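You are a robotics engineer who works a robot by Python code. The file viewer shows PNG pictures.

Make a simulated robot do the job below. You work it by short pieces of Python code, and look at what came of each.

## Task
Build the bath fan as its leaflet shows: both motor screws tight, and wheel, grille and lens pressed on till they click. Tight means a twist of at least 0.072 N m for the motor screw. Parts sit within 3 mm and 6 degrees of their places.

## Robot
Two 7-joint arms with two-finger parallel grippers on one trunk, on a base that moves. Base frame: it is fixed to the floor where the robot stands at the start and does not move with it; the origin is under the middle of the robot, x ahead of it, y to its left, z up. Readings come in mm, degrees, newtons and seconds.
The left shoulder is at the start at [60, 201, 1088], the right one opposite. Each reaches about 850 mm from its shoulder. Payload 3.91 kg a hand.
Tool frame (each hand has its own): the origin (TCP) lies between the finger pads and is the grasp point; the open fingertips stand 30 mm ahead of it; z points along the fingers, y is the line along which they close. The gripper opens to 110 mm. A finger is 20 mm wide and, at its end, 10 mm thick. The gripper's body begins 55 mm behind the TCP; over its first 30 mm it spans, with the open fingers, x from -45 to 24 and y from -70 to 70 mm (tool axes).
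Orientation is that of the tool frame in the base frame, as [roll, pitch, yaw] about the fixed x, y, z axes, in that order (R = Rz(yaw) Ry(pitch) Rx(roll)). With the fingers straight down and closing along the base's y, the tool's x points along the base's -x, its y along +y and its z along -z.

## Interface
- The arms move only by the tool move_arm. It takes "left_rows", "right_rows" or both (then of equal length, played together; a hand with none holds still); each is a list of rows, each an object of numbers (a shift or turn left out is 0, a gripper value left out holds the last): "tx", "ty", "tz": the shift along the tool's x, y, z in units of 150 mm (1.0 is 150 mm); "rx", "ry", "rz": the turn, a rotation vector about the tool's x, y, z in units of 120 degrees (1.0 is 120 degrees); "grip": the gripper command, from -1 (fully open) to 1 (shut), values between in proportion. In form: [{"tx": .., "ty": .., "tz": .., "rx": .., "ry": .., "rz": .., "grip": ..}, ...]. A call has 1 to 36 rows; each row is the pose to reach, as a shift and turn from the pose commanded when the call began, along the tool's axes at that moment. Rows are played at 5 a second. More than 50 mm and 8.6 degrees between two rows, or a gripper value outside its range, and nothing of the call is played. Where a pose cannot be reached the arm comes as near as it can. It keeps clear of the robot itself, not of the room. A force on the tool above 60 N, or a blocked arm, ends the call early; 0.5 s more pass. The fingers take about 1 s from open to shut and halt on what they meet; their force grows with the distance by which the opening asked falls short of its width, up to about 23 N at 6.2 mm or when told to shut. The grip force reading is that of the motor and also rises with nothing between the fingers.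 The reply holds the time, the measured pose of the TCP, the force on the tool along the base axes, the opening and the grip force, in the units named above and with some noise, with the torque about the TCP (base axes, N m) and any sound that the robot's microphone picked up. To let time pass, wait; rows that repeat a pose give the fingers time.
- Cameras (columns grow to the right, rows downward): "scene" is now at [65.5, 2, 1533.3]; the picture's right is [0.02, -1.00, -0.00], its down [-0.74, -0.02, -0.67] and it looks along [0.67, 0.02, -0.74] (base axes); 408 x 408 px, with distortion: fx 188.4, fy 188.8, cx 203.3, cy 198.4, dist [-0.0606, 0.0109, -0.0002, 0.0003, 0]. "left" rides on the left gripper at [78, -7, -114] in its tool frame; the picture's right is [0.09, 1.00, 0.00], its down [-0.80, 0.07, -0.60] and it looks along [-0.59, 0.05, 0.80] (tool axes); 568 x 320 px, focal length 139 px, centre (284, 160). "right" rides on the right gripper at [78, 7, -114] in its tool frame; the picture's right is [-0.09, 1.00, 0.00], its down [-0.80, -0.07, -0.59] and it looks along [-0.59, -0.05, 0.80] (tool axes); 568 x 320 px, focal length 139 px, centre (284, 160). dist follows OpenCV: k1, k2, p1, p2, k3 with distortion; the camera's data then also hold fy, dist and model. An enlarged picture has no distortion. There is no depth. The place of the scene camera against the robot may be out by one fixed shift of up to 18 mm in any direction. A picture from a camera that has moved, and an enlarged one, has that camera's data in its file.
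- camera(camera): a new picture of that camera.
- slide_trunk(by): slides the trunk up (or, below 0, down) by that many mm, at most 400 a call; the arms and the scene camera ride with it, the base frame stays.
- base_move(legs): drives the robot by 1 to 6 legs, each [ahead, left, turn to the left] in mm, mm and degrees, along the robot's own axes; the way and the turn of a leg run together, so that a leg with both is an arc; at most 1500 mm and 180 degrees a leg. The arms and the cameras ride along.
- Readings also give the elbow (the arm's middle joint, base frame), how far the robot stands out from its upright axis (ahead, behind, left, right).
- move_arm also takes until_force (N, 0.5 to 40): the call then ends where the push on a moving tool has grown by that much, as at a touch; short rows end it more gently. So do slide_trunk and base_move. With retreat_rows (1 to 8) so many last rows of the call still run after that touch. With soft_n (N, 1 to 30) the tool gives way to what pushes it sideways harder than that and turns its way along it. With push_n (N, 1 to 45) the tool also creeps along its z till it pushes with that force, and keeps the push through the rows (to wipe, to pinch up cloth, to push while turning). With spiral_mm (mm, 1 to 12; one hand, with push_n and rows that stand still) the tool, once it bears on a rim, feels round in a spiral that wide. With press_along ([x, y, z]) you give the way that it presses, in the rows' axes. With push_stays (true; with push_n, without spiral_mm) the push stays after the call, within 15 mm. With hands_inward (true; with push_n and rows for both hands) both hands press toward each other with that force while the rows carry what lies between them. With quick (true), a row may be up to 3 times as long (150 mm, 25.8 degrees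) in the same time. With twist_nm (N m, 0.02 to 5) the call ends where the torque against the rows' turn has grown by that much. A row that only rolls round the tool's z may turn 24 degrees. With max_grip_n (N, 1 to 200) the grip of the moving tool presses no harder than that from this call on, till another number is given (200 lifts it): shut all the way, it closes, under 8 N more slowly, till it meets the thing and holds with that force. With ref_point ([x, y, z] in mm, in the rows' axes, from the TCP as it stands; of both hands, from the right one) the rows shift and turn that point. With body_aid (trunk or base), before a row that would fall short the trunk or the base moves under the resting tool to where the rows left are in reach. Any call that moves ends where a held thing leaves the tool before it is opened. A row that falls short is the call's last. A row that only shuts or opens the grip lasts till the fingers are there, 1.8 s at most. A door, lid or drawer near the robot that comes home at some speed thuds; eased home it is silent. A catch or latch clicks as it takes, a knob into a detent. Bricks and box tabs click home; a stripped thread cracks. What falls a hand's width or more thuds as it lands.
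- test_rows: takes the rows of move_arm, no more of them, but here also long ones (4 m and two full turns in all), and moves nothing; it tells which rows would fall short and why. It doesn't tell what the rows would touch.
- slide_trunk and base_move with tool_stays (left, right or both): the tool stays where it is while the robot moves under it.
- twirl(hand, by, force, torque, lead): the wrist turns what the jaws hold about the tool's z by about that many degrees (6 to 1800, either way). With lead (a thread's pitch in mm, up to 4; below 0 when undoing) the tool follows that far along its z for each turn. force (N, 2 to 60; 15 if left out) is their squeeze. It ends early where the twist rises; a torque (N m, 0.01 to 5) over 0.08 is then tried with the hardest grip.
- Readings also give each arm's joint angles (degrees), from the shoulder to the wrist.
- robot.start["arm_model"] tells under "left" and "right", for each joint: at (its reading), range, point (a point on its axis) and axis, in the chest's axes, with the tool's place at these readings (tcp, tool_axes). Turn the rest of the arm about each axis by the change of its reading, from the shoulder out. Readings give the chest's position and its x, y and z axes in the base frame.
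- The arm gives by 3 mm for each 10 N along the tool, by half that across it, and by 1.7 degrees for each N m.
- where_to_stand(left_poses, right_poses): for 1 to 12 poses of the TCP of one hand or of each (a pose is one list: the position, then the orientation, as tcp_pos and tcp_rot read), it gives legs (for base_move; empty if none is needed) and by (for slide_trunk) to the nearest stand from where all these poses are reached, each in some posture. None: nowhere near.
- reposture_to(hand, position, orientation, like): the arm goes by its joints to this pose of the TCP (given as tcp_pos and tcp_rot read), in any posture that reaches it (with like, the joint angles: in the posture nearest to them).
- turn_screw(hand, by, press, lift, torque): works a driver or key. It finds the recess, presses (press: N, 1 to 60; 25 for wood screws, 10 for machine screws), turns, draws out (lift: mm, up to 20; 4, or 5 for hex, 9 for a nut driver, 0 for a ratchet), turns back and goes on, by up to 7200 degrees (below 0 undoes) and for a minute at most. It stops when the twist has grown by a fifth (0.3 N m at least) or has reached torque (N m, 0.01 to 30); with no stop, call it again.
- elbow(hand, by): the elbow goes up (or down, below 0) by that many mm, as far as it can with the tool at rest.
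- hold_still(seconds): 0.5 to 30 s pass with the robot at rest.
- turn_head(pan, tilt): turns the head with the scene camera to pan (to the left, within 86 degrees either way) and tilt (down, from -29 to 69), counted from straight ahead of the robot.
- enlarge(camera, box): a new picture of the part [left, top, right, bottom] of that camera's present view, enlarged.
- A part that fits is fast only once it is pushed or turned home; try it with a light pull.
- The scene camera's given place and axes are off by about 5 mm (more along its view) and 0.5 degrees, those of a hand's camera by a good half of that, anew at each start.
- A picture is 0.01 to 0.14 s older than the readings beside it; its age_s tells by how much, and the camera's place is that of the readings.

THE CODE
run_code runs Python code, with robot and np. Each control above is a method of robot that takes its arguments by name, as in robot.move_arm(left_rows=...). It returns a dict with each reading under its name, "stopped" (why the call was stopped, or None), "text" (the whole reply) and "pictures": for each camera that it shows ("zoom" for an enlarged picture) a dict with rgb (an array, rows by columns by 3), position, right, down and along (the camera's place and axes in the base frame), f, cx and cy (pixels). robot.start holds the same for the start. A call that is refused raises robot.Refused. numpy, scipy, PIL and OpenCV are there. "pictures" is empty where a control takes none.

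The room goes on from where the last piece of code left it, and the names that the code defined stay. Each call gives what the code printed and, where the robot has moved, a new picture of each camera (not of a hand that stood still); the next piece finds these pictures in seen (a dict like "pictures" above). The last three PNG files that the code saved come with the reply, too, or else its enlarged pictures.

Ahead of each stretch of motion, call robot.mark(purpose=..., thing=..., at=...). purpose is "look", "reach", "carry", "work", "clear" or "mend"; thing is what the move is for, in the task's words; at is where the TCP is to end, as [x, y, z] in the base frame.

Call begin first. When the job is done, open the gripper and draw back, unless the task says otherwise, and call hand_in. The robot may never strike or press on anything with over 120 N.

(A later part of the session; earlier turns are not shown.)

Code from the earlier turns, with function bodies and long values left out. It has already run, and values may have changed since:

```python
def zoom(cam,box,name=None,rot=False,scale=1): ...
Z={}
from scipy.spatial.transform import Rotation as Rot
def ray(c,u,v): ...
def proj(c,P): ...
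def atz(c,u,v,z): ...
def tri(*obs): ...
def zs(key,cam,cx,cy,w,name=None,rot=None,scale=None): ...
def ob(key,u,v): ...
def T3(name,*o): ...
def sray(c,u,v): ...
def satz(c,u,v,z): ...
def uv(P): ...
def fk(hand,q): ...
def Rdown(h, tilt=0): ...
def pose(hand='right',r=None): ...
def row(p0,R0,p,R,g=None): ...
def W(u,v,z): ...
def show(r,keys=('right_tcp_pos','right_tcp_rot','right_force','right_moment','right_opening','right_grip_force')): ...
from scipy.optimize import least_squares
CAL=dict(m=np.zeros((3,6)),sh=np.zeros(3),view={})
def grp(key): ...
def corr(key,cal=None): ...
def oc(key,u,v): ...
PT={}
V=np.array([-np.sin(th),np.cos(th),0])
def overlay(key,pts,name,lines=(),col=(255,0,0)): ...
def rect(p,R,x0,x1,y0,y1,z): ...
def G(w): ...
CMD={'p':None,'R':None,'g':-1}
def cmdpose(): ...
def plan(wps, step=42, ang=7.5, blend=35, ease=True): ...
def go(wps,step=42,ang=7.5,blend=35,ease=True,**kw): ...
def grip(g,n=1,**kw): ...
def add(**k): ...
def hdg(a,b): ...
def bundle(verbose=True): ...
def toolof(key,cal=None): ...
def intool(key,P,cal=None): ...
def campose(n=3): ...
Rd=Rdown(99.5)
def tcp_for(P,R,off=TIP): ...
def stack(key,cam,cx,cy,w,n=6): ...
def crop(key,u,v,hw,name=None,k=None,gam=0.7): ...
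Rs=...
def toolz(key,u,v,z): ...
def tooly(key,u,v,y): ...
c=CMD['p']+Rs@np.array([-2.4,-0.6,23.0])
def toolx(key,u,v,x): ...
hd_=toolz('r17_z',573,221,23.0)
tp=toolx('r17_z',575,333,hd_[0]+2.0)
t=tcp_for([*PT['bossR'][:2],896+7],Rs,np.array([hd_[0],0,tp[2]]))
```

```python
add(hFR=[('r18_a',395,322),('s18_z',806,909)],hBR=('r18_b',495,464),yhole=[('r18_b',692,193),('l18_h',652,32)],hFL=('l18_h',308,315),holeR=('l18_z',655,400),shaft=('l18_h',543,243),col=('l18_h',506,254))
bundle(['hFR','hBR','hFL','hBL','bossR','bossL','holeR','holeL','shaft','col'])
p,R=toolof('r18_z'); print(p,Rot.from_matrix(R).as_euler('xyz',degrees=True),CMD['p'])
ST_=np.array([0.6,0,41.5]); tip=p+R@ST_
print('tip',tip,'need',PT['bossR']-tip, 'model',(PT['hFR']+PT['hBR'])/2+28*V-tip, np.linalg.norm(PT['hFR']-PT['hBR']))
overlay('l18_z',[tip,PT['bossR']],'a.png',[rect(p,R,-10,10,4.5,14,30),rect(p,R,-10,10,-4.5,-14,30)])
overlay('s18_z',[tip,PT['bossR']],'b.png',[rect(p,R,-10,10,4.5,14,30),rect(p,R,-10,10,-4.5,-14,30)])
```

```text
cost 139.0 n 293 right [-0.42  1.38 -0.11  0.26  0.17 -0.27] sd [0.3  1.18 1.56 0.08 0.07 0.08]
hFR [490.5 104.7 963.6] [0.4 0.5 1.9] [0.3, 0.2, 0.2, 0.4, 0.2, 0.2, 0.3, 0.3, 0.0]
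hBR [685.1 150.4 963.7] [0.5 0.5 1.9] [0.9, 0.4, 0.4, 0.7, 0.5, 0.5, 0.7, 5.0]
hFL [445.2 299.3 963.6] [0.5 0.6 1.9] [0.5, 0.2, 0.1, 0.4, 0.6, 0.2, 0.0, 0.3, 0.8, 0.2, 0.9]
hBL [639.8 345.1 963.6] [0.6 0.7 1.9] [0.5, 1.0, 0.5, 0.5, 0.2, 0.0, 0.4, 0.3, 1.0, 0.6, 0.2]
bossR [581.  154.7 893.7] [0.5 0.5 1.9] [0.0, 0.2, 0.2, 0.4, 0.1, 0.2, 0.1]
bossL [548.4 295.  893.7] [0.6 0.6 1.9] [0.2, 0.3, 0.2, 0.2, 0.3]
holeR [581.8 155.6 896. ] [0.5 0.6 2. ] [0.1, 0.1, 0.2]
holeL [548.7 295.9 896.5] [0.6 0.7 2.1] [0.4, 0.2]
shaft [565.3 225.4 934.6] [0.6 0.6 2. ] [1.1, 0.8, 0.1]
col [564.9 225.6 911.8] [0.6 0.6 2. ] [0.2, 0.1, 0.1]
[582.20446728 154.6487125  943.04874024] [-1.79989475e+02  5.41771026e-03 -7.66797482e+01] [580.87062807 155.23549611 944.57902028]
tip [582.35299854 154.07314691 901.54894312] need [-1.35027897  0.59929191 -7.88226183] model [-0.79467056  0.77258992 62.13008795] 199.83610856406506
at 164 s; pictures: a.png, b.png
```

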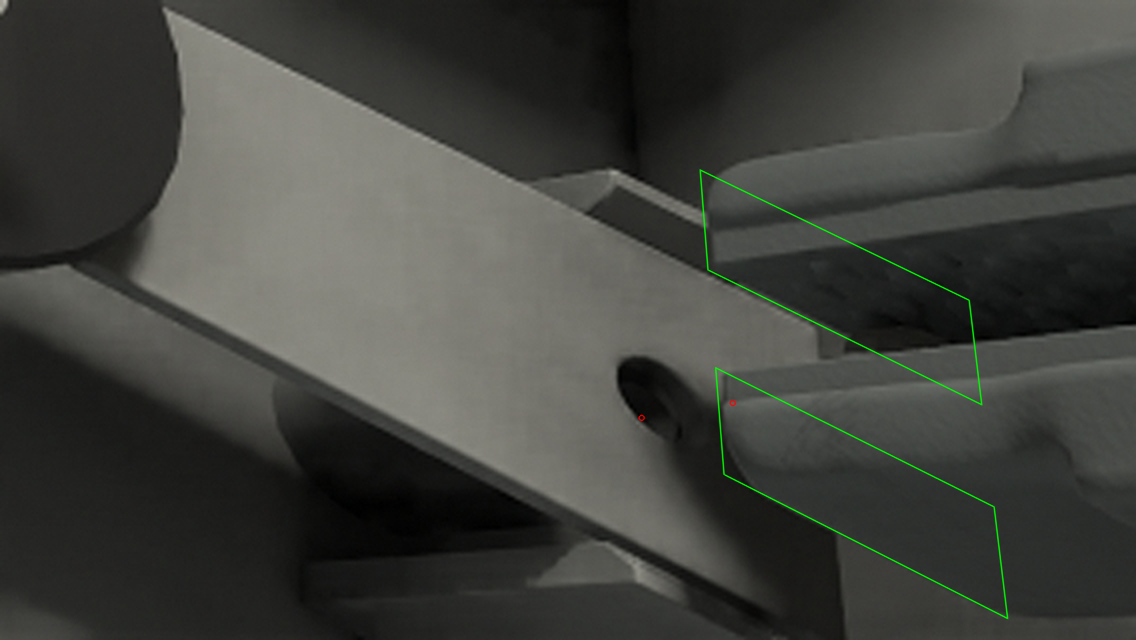

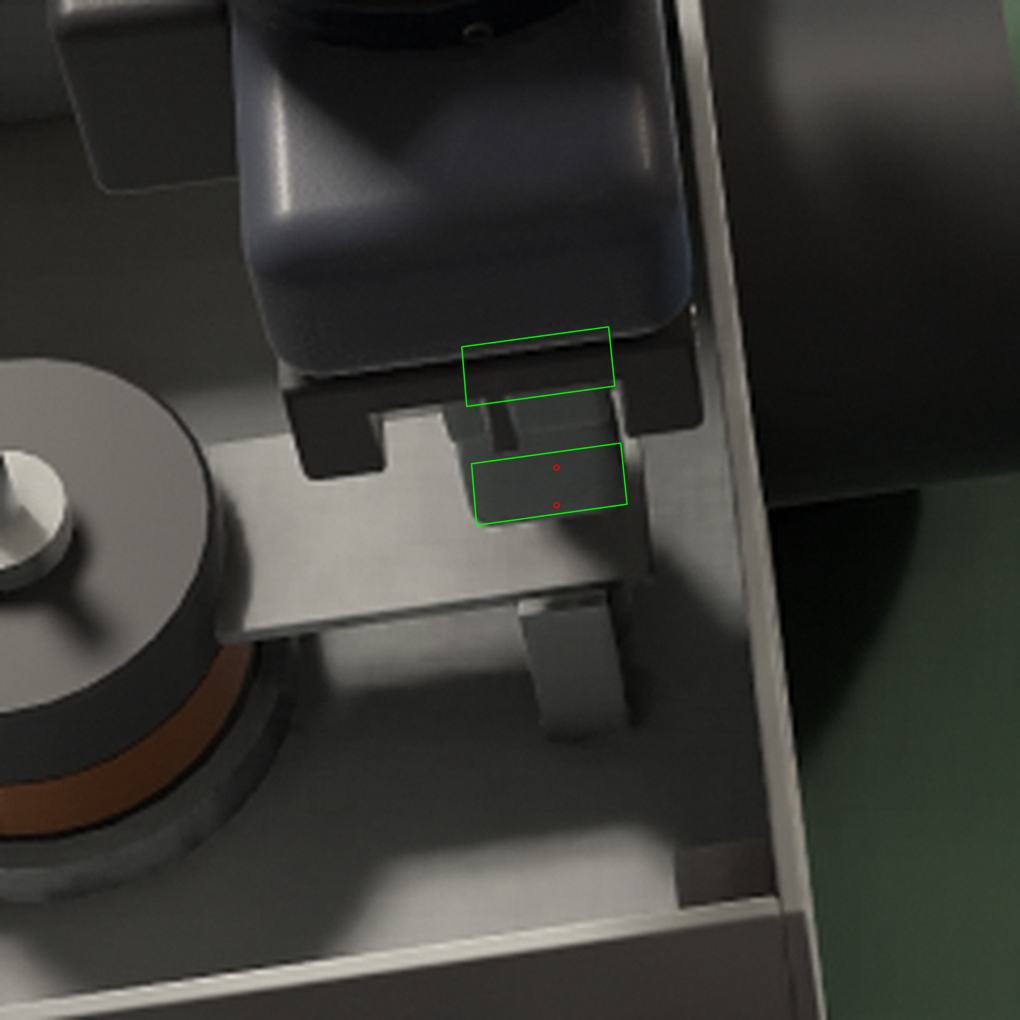

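```python
def locate(obs,sig=0.7):
    # pose of the hand from known points; obs: (name,key,u,v)
    g=grp(obs[0][1])
    def res(w):
        CAL['view'][g]=w
        return np.concatenate([(proj(corr(k),PT[n])-ob(k,u,v)[1:])/Z[k]['f']*np.linalg.norm(PT[n]-Z[k]['position'])/0.2 for n,k,u,v in obs]+[w/[.9,.9,.9,.08,.08,.08]])
    s=least_squares(res,np.zeros(6)); CAL['view'][g]=s.x; print('locate',g,s.x.round(2),(s.fun[:-6]*.2).round(2))
    if g[0]=='r': return toolof(obs[0][1])
c18=CMD['p']+[-0.7,0.5,0]
robot.mark(purpose='carry',thing='motor screw',at=[581,155.3,932])
r=go([(c18+[0,0,-3],Rs),(c18+[0,0,-14.5],Rs)],step=1.3,ease=False,blend=1,until_force=3)
zs('r19_a','right',410,135,60,'a.png')
zs('r19_b','right',140,165,80,'b.png')
zs('l19_z','left',125,78,50,'c.png')
```

```text
12 rows
stopped: None {'tcp_pos': [580.4, 156.5, 930.6], 'tcp_rot': [-179.9, -0.1, -76.8], 'force': [-0.1, -0.2, 0.6], 'moment': [0.0, 0.0, 0.01], 'opening': 8.1, 'grip_force': 23.3}
   right joints allow a turn about the tool's z of : [290.0, -170.0]
  err [0.2 0.8 0.5]
at 167 s; pictures: scene, right, a.png, b.png, c.png
```

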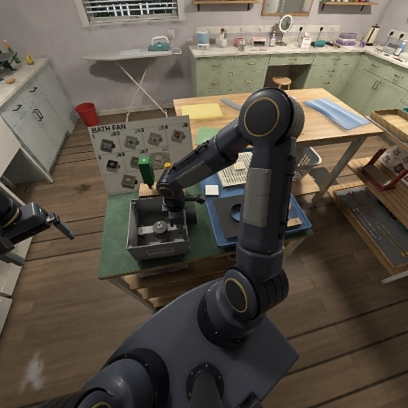

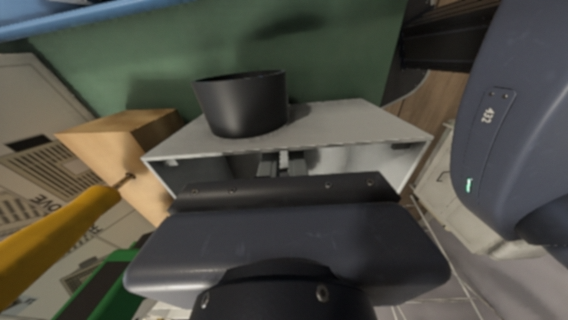

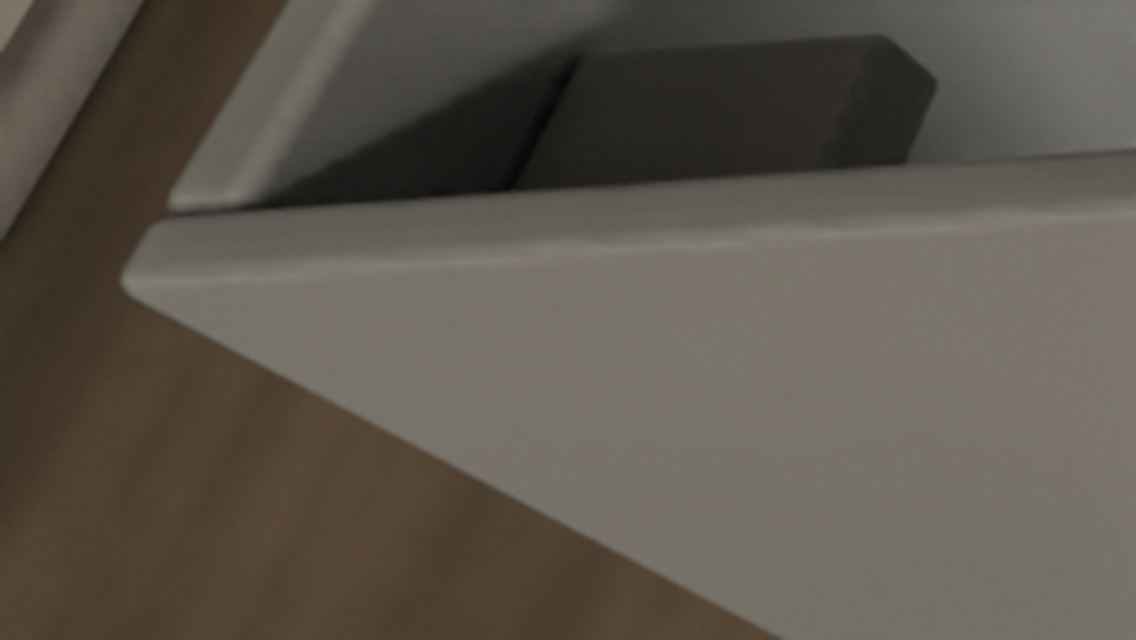

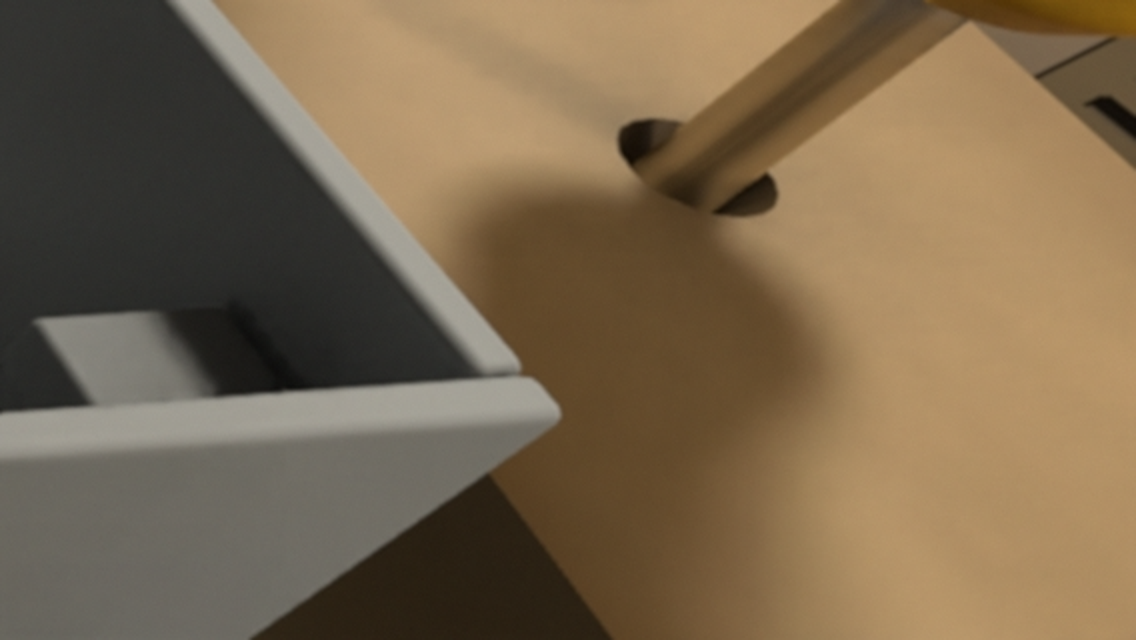

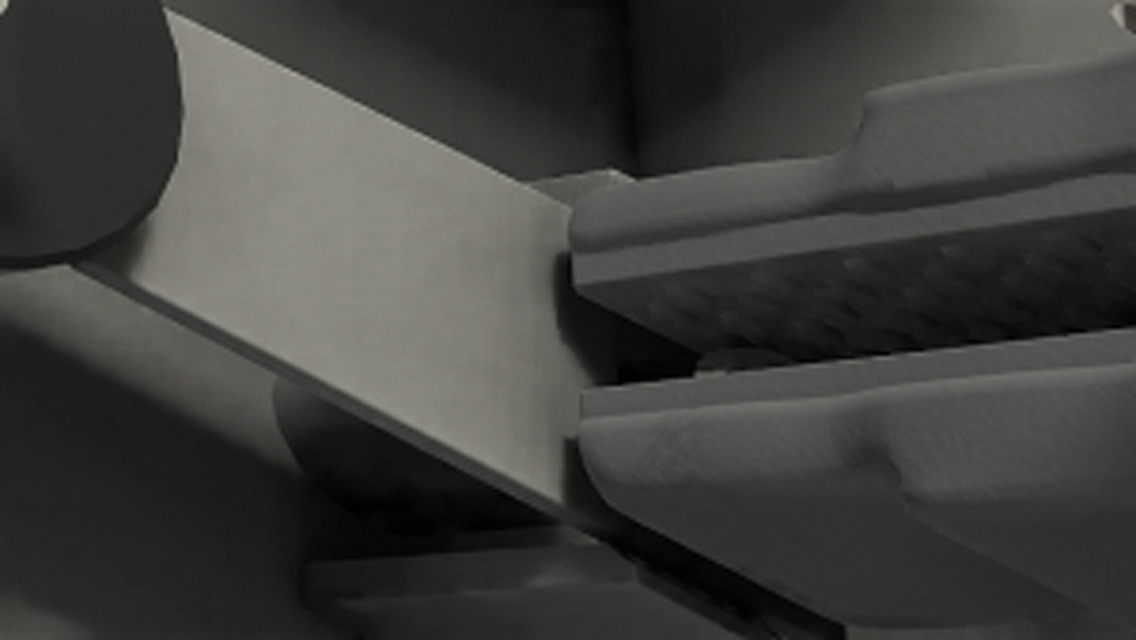

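```python
p,R=locate([('hFR','r19_a',119,284),('hBR','r19_b',563,413),('yhole','r19_b',698,168)]); print(p,p+R@ST_)
robot.mark(purpose='clear',thing='motor screw',at=[581,155,1020])
r=grip(G(14))
t=np.array([644.1,-312.0,935])
robot.mark(purpose='reach',thing='motor screw',at=[644,-312.1,911])
r=go([(CMD['p']+[0,0,30],Rs),(CMD['p']+[0,0,95],Rs,G(26)),([600,30,1025],Rs),(t+[0,0,45],Rs),(t,Rs)],blend=30)
zs('r20_z','right',284,125,90,'a.png')
zs('l20_z','left',125,78,50,'b.png')
zs('s20_z','scene',178,226,36,'c.png')
```

```text
locate r19 [ 0.28 -1.46 -0.07  0.08  0.02  0.17] [-0.01  0.02 -0.27 -0.57  0.27  0.49]
[581.07796651 155.22015526 930.43384221] [581.21705222 154.79889659 888.93374298]
stopped: None {'tcp_pos': [580.1, 154.5, 930.3], 'tcp_rot': [180.0, -0.1, -76.8], 'force': [0.1, 0.5, -0.3], 'moment': [-0.01, 0.01, 0.0], 'opening': 14.0, 'grip_force': 0.0}
   left_mean force : [0.07, -0.11, 0.2]
   right_mean force : [-0.11, 0.08, -0.17]
   right joints allow a turn about the tool's z of : [290.0, -170.0]
17 rows
stopped: None {'tcp_pos': [644.0, -311.8, 935.7], 'tcp_rot': [180.0, -0.1, -76.8], 'force': [0.5, -0.1, -0.4], 'moment': [-0.02, -0.03, -0.01], 'opening': 26.0, 'grip_force': 0.0}
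   right joints allow a turn about the tool's z of : [360.0, -30.0]
  err [-0.1  0.2  0.7]
at 172 s; pictures: scene, right, a.png, b.png, c.png
```

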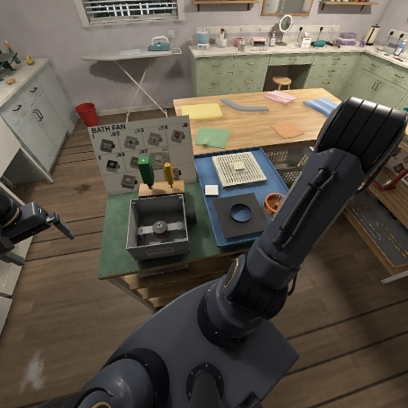

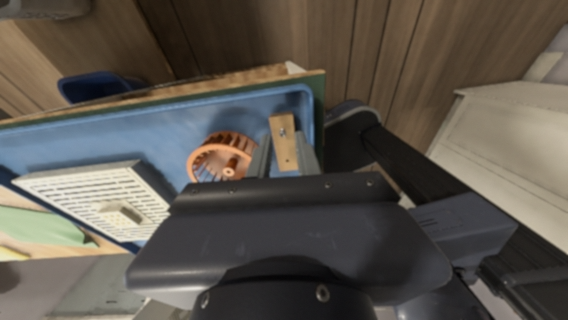

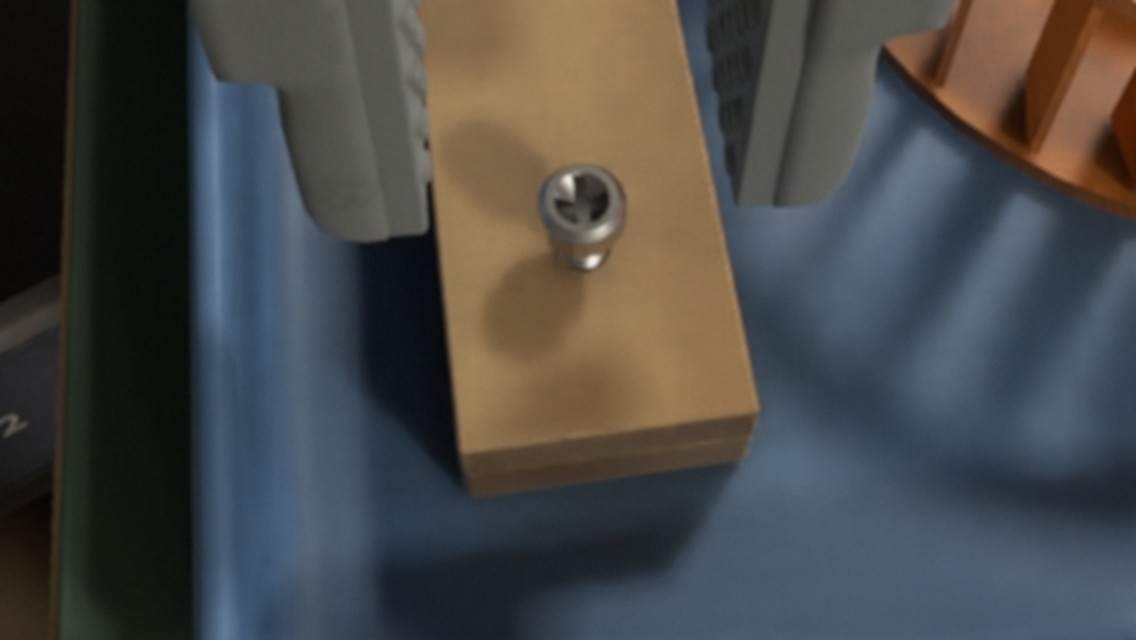

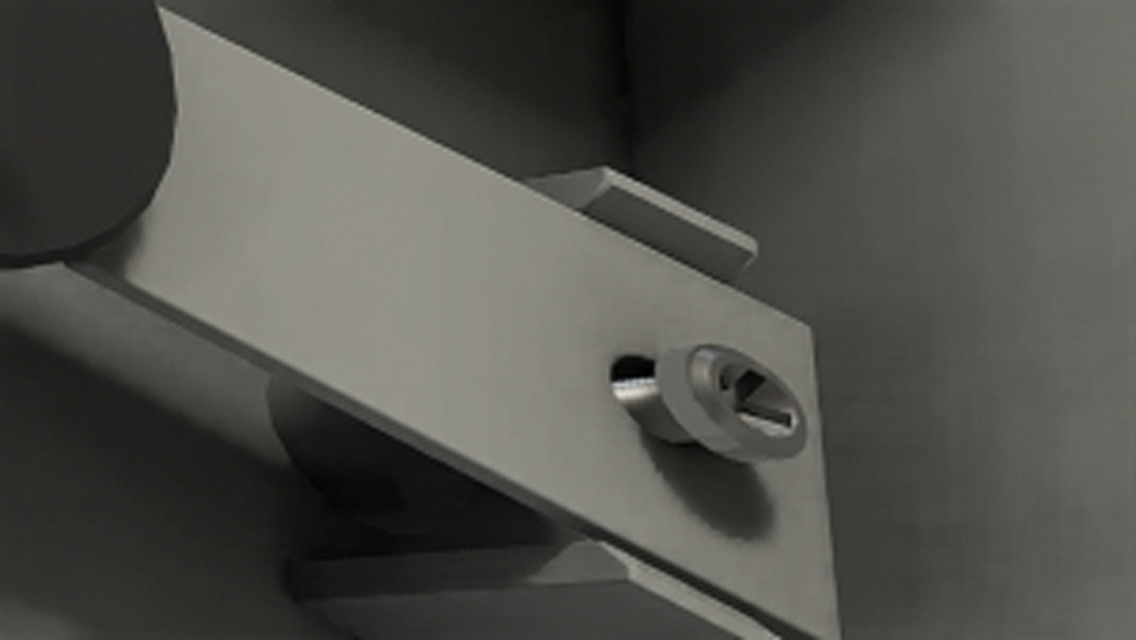

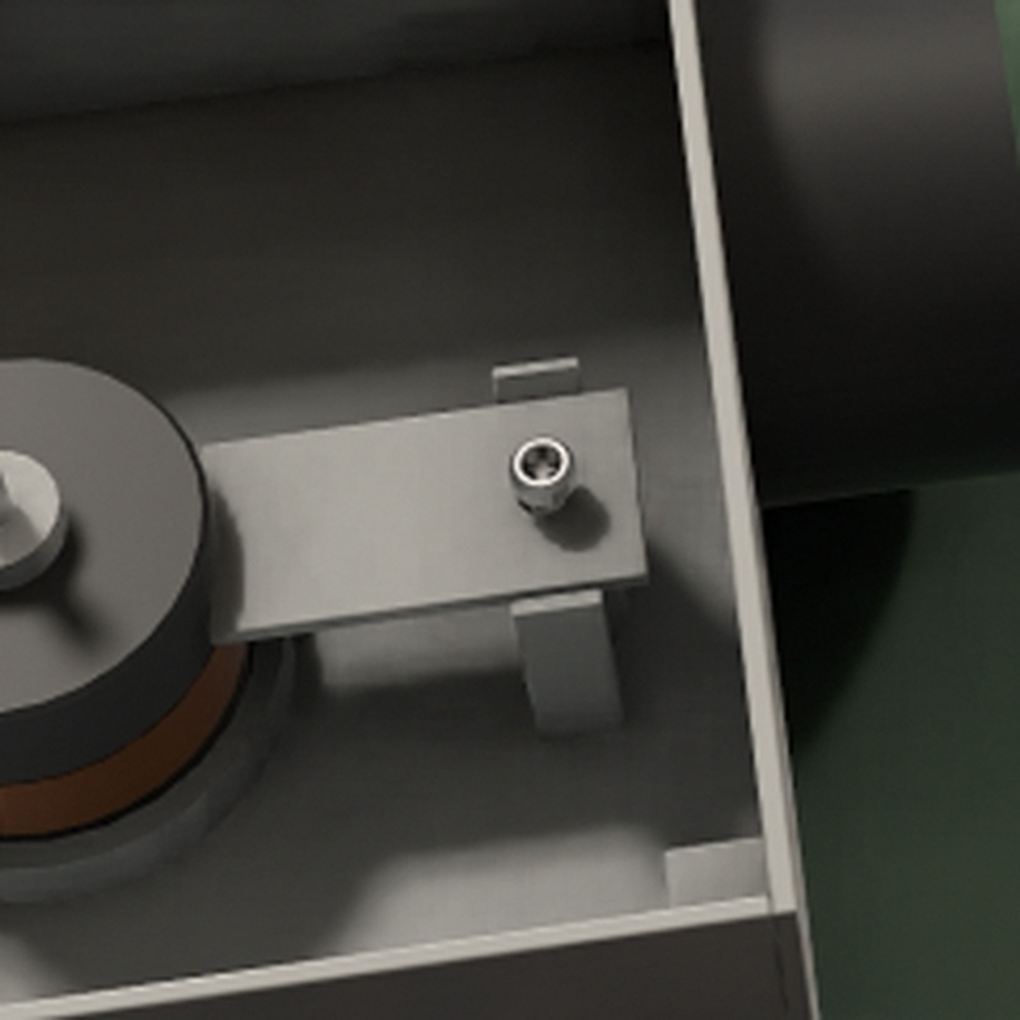

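```python
p,R=locate([('screw2','r20_z',582,198),('bkBR','r20_z',760,411),('bkFR','r20_z',461,455)]); d=intool('r20_z',PT['screw2']); print(p,d)
assert abs(d[0])<3 and abs(d[1])<3
c=CMD['p']+Rs@np.array([d[0]*.7,d[1]*.6,d[2]-23.0])
robot.mark(purpose='reach',thing='motor screw',at=list(c))
r=go([(c,Rs)],step=10)
zs('r21a_z','right',284,135,90,'b.png')
r=grip(1)
assert 7<r['right_opening']<9.5
t=tcp_for([*PT['bossL'][:2],896+7],Rs,ST_)+[-0.8,0.4,0]
robot.mark(purpose='carry',thing='motor screw',at=list(t-[0,0,14]))
r=go([(c+[0,0,20],Rs),(c+[0,0,85],Rs),([595,40,1035],Rs),([t[0],t[1],1035],Rs),(t,Rs)],blend=35)
zs('r21_z','right',284,128,60,'a.png')
zs('s21_z','scene',142,230,36,'c.png')
```

```text
locate r20 [-0.2  -0.57  0.07 -0.01  0.    0.01] [-0.02  0.14  0.07  0.02 -0.03 -0.17]
[ 643.25427463 -312.55402016  934.08143493] [-0.21962452 -0.89688039 45.53379872]
4 rows
stopped: None {'tcp_pos': [644.5, -313.6, 913.2], 'tcp_rot': [180.0, -0.1, -76.8], 'force': [-0.4, -1.2, 0.0], 'moment': [0.0, -0.01, 0.0], 'opening': 26.0, 'grip_force': 0.2}
   right joints allow a turn about the tool's z of : [360.0, -40.0]
  err [-0.1 -1.9  0.7]
stopped: None {'tcp_pos': [644.5, -313.7, 913.3], 'tcp_rot': [-179.7, -0.1, -76.8], 'force': [-0.1, -0.2, -0.9], 'moment': [0.0, 0.0, -0.02], 'opening': 7.9, 'grip_force': 23.2}
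   left_mean force : [-0.1, 0.02, 0.37]
   right_mean force : [-0.22, 0.31, 0.37]
   right joints allow a turn about the tool's z of : [360.0, -40.0]
21 rows
stopped: None {'tcp_pos': [545.2, 296.0, 943.8], 'tcp_rot': [-179.7, -0.1, -76.8], 'force': [0.0, 0.4, -0.7], 'moment': [-0.02, 0.01, -0.03], 'opening': 7.9, 'grip_force': 23.0}
   right joints allow a turn about the tool's z of : [260.0, -180.0]
  err [-2.3  0.  -0.7]
at 180 s; pictures: scene, right, b.png, a.png, c.png
```

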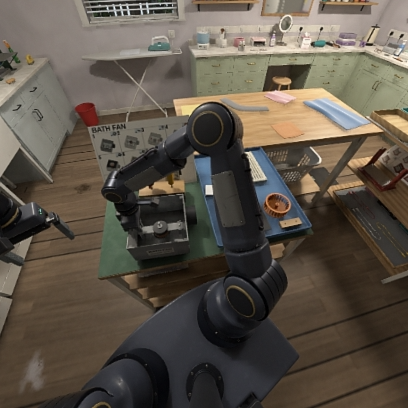

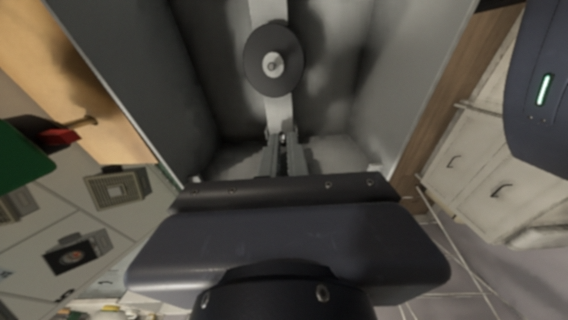

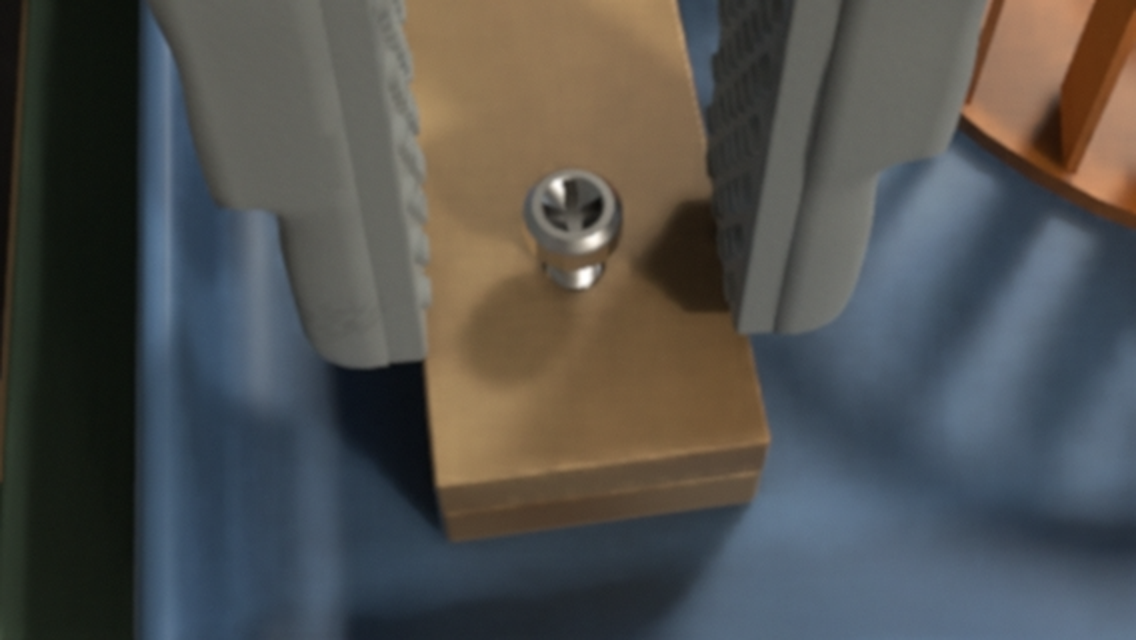

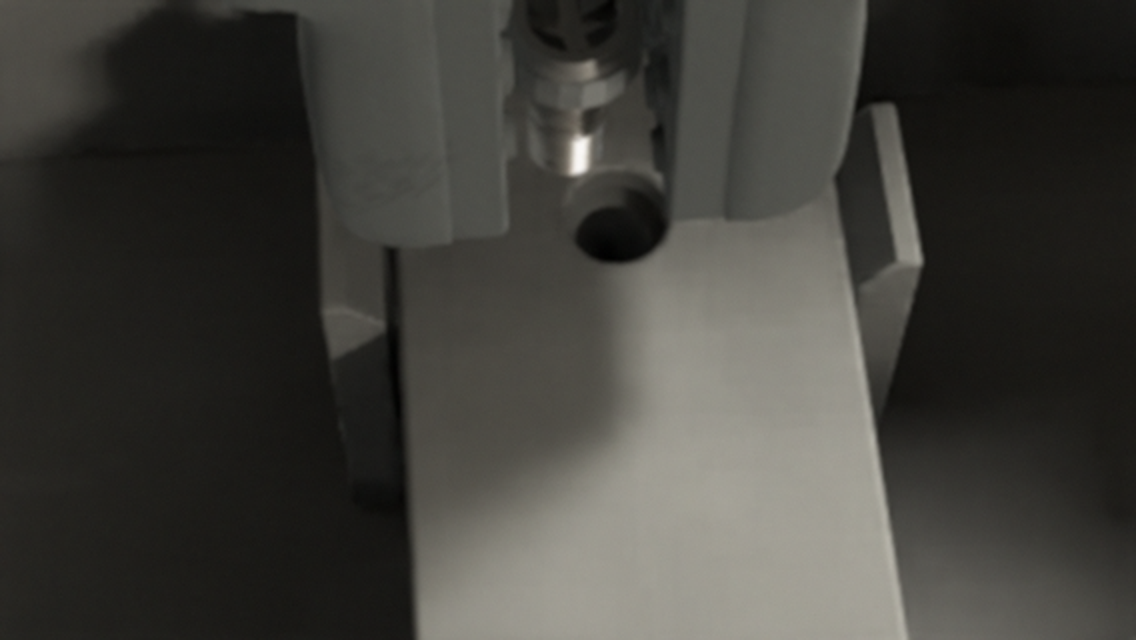

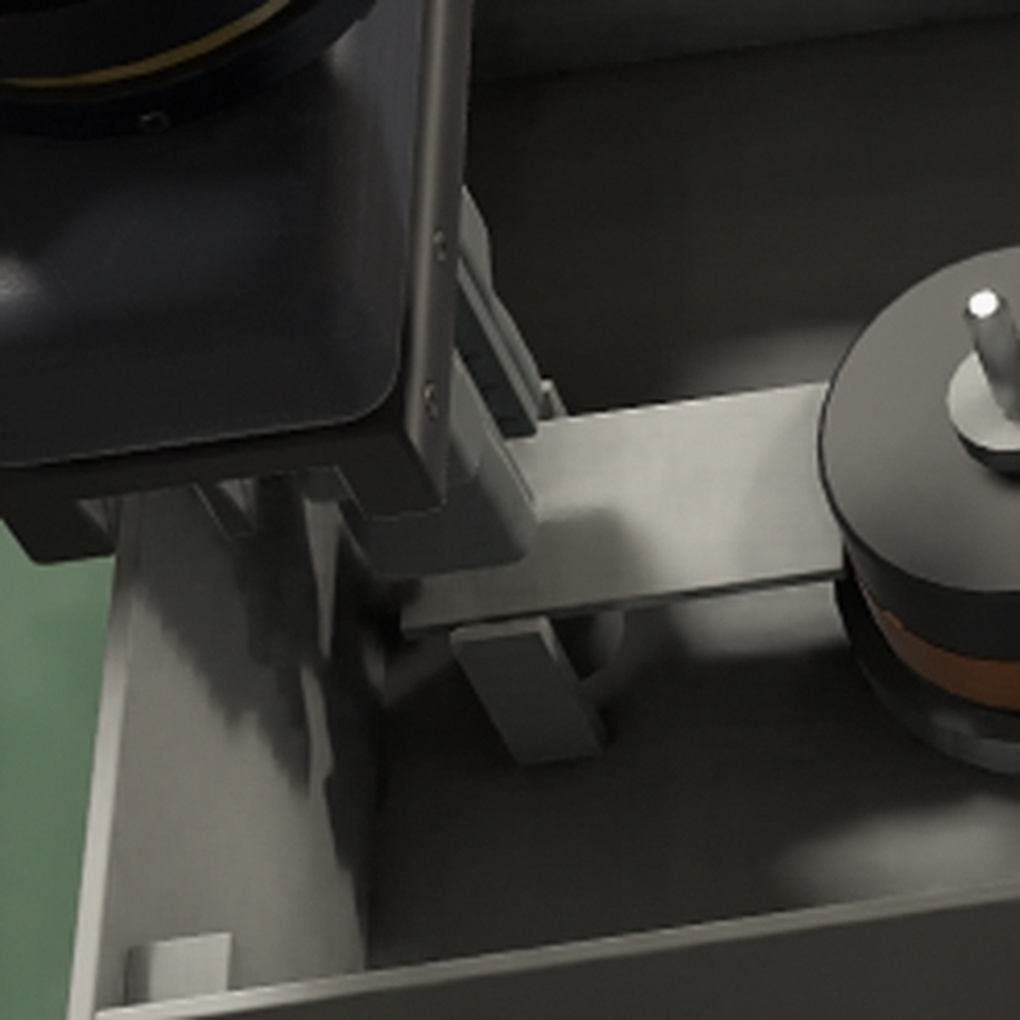

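```python
zs('r21_w','right',280,100,200,'a.png')
p,R=locate([('bossL','r21_z',612,238),('holeL','r21_z',616,215)])
hd2=toolz('r21a_z',573,205,23.0); tp=toolz('r21_z',567,178,41.55)-[2,0,0]; print(hd2,tp,toolz('r21_z',573,13,23))
print(p,CMD['p'],'need',PT['bossL']-(p+R@tp))
overlay('r21_w',[PT['shaft'],PT['col'],PT['holeL']],'a.png')
```

```text
locate r21 [-0.09 -0.44 -0.12 -0.01  0.    0.  ] [ 0.13 -0.27 -0.12  0.25]
[-0.89690664 -0.02643577 23.        ] [-1.44234768  0.63859802 41.55      ] [-1.16375549  0.10123301 23.        ]
[545.57746109 296.05208899 943.14628379] [547.45477186 295.96670165 944.5       ] need [ 3.50524131 -2.3466524  -7.9239955 ]
at 180 s; pictures: a.png
```

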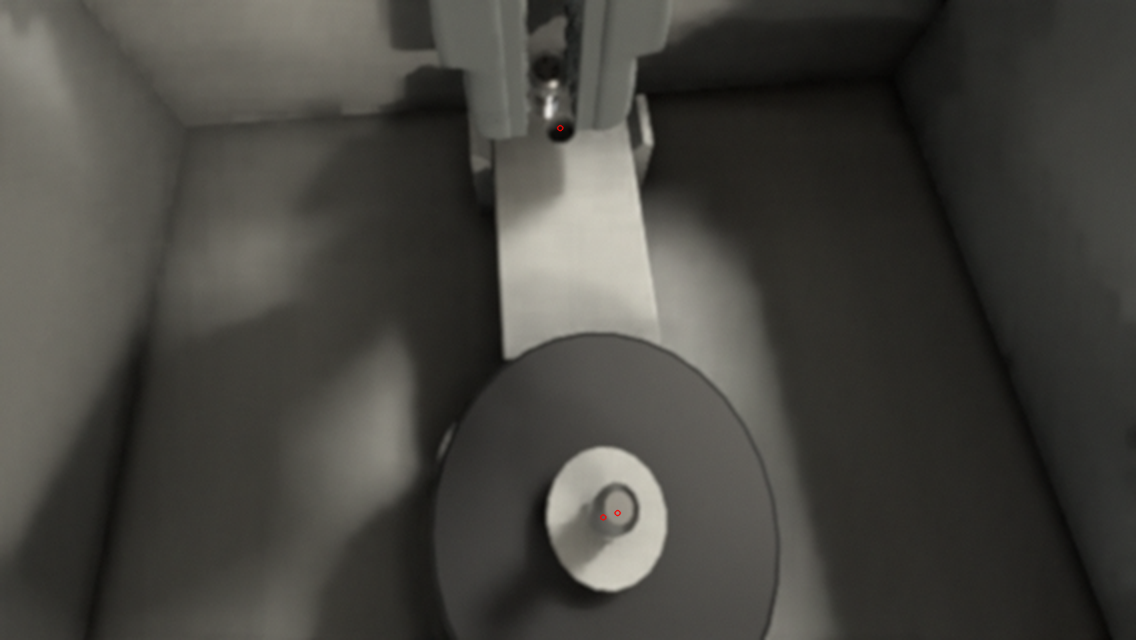

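```python
robot.mark(purpose='carry',thing='motor screw',at=[549,294,930.5])
c21=CMD['p'].copy()
r=go([(c21+[2.5,-1.4,-4],Rs)],step=2,ease=False)
zs('r22_z','right',284,128,60,'a.png')
```

```text
3 rows
stopped: None {'tcp_pos': [549.3, 295.8, 940.7], 'tcp_rot': [-179.7, -0.1, -76.8], 'force': [0.0, -0.4, 0.7], 'moment': [0.05, -0.01, -0.01], 'opening': 7.9, 'grip_force': 23.2}
   right joints allow a turn about the tool's z of : [260.0, -180.0]
  err [-0.7  1.2  0.2]
at 181 s; pictures: scene, right, a.png
```

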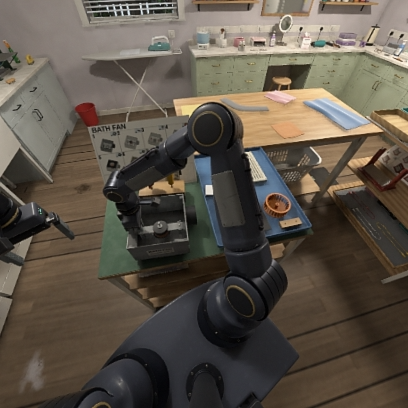

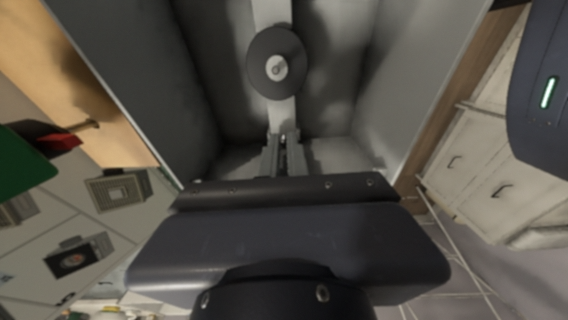

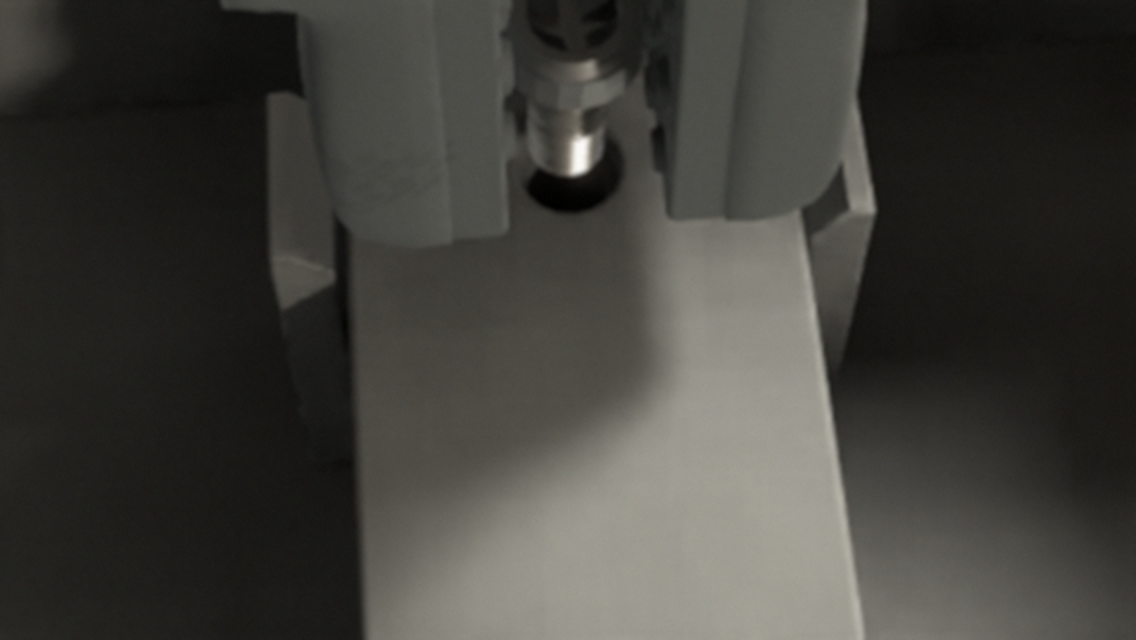

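```python
p,R=locate([('bossL','r22_z',566,187),('holeL','r22_z',570,164)]); need=PT['bossL']-(p+R@tp); print(p,need)
assert np.abs(need[:2]).max()<1.5
c=CMD['p']+[need[0]*.6,need[1]*.6,0]
r=go([(c+[0,0,-1.5],Rs),(c+[0,0,-10],Rs)],step=1.3,ease=False,blend=.5,until_force=3)
zs('r23_z','right',284,135,60,'a.png')
zs('s23_drv','scene',148,180,50,'b.png')
zs('l23_drv','left',120,185,140,'c.png')
```

```text
locate r22 [-0.41 -0.85 -0.3  -0.02  0.01  0.01] [ 0.12 -0.3  -0.1   0.27]
[549.03720022 294.15580442 940.37849244] [ 0.05461195 -0.45340899 -5.1582455 ]
8 rows
stopped: None {'tcp_pos': [549.0, 293.3, 930.2], 'tcp_rot': [-179.5, -0.2, -76.8], 'force': [-0.3, 0.4, -0.4], 'moment': [-0.03, -0.01, 0.0], 'opening': 7.9, 'grip_force': 23.5}
   right joints allow a turn about the tool's z of : [260.0, -180.0]
  err [-1.  -1.  -0.3]
at 183 s; pictures: scene, right, a.png, b.png, c.png
```

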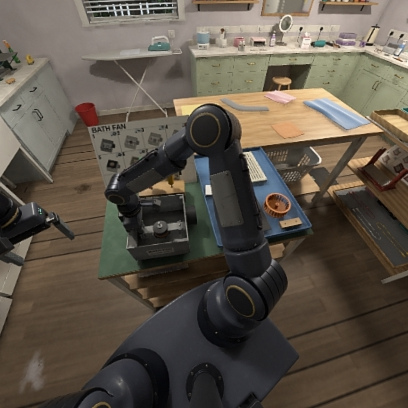

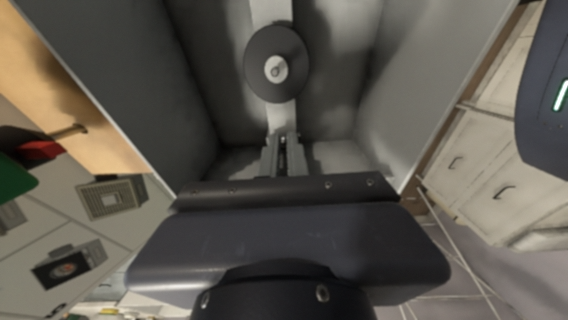

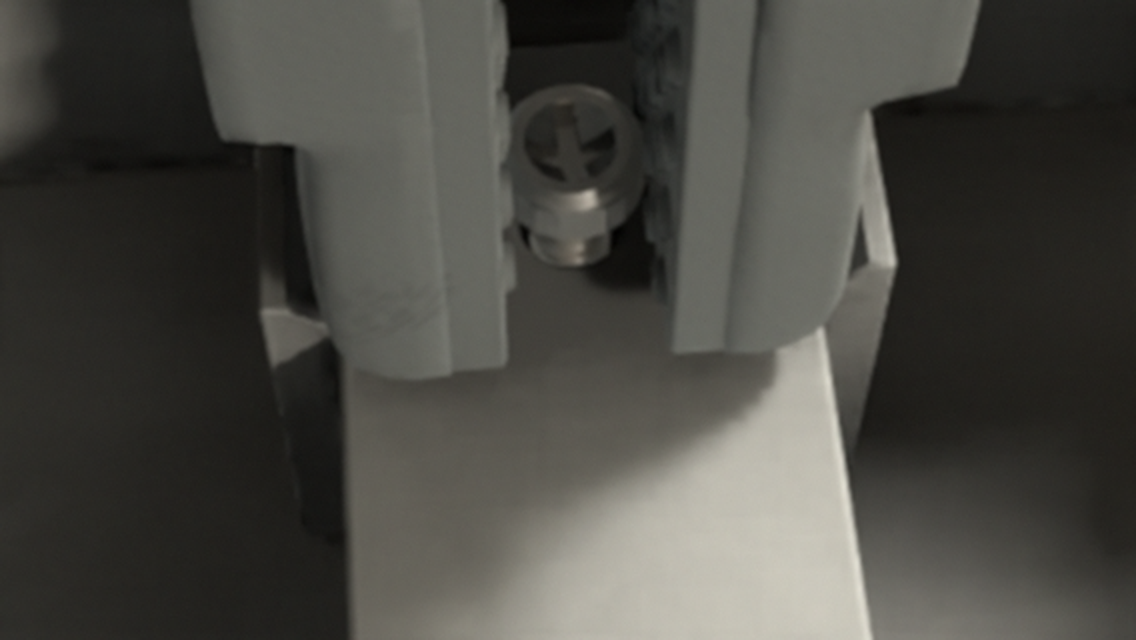

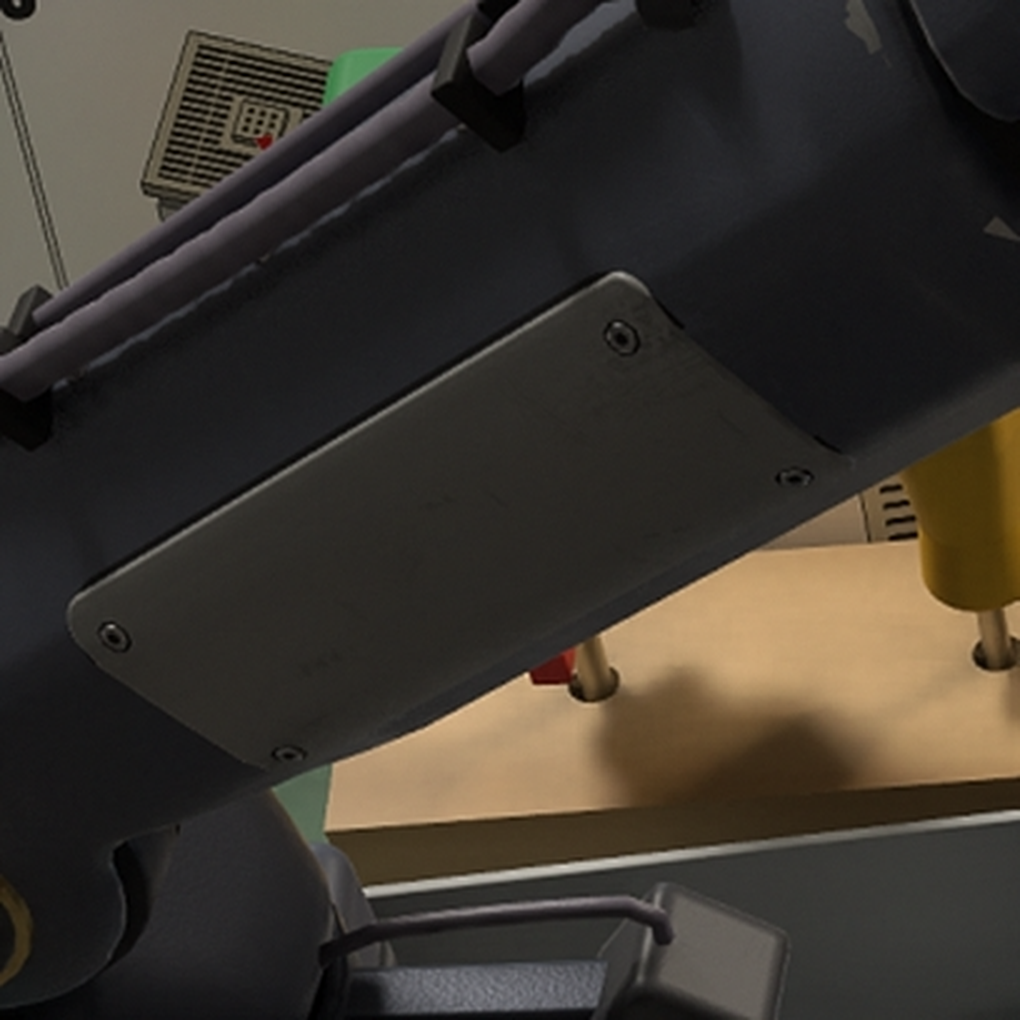

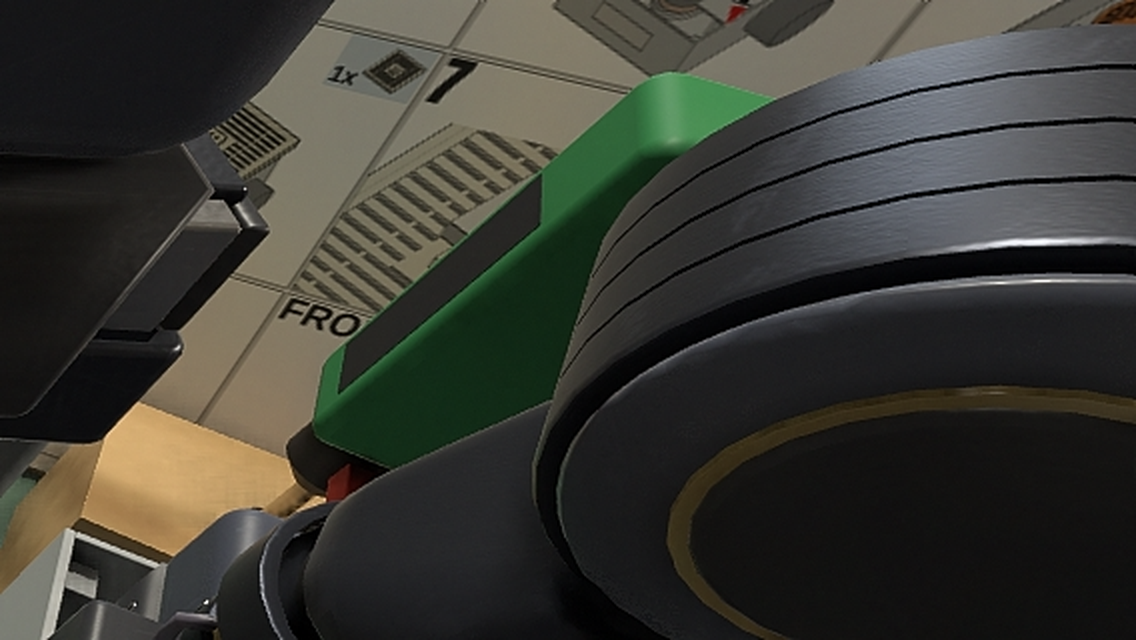

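```python
locate([('ghole','s16_drv',588,682),('ytop','s16_drv',904,200),('stFL','s16_drv',319,831)])
g=atz(*oc('s16_drv',422,106),PT['gtop'][2]); ax=g-PT['ghole']; ax/=np.linalg.norm(ax); print(g,PT['ghole'],ax)
assert np.linalg.norm(ax[:2])<0.05
Rd2=Rot.from_rotvec(np.cross([0,0,1],ax)).as_matrix()@Rd; PD2=g-ax*49
robot.mark(purpose='clear',thing='motor screw',at=[549,294,1020])
r=grip(G(14))
robot.mark(purpose='reach',thing='electric driver',at=list(PD2))
c=CMD['p'].copy()
r=go([(c+[0,0,30],Rs),(c+[0,0,90],Rs,G(64)),([600,293,1150],Rs),(PD2+ax*114,Rd2),(PD2,Rd2)],blend=35)
zs('s24_hous','scene',160,226,72,'a.png')
zs('r24_hous','right',400,80,284,'b.png')
if not r['stopped'] and abs(r['right_force'][2])<2: r=grip(1)
```

```text
locate s16 [ 0.51  1.19 -0.81  0.01 -0.01 -0.01] [ 0.29  0.28 -0.33  0.16 -0.02 -0.43]
[ 733.06768125  290.37005232 1084.76941369] [732.15113074 294.24611124 928.9049176 ] [ 0.00587851 -0.02486002  0.99967366]
stopped: None {'tcp_pos': [549.3, 295.0, 930.5], 'tcp_rot': [-179.7, -0.2, -76.8], 'force': [-0.4, -0.6, 0.1], 'moment': [0.03, 0.01, -0.01], 'opening': 14.1, 'grip_force': 0.1}
   left_mean force : [0.21, -0.19, -0.19]
   right_mean force : [0.1, -0.29, 0.11]
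   right joints allow a turn about the tool's z of : [260.0, -180.0]
14 rows
stopped: None {'tcp_pos': [734.3, 290.8, 1036.4], 'tcp_rot': [180.0, 1.4, -80.5], 'force': [-1.0, 0.5, 0.5], 'moment': [-0.01, 0.02, 0.02], 'opening': 63.8, 'grip_force': 0.0}
   right joints allow a turn about the tool's z of : [250.0, -140.0]
  err [ 1.5 -0.8  0.6]
stopped: None {'tcp_pos': [732.6, 291.7, 1036.1], 'tcp_rot': [179.8, 1.5, -80.4], 'force': [-1.9, 0.7, -0.1], 'moment': [0.06, 0.24, -0.03], 'opening': 42.0, 'grip_force': 23.0}
   left_mean force : [-0.29, -0.01, 0.17]
   right_mean force : [-1.31, -0.05, 0.21]
   right joints allow a turn about the tool's z of : [250.0, -140.0]
at 188 s; pictures: scene, right, a.png, b.png
```

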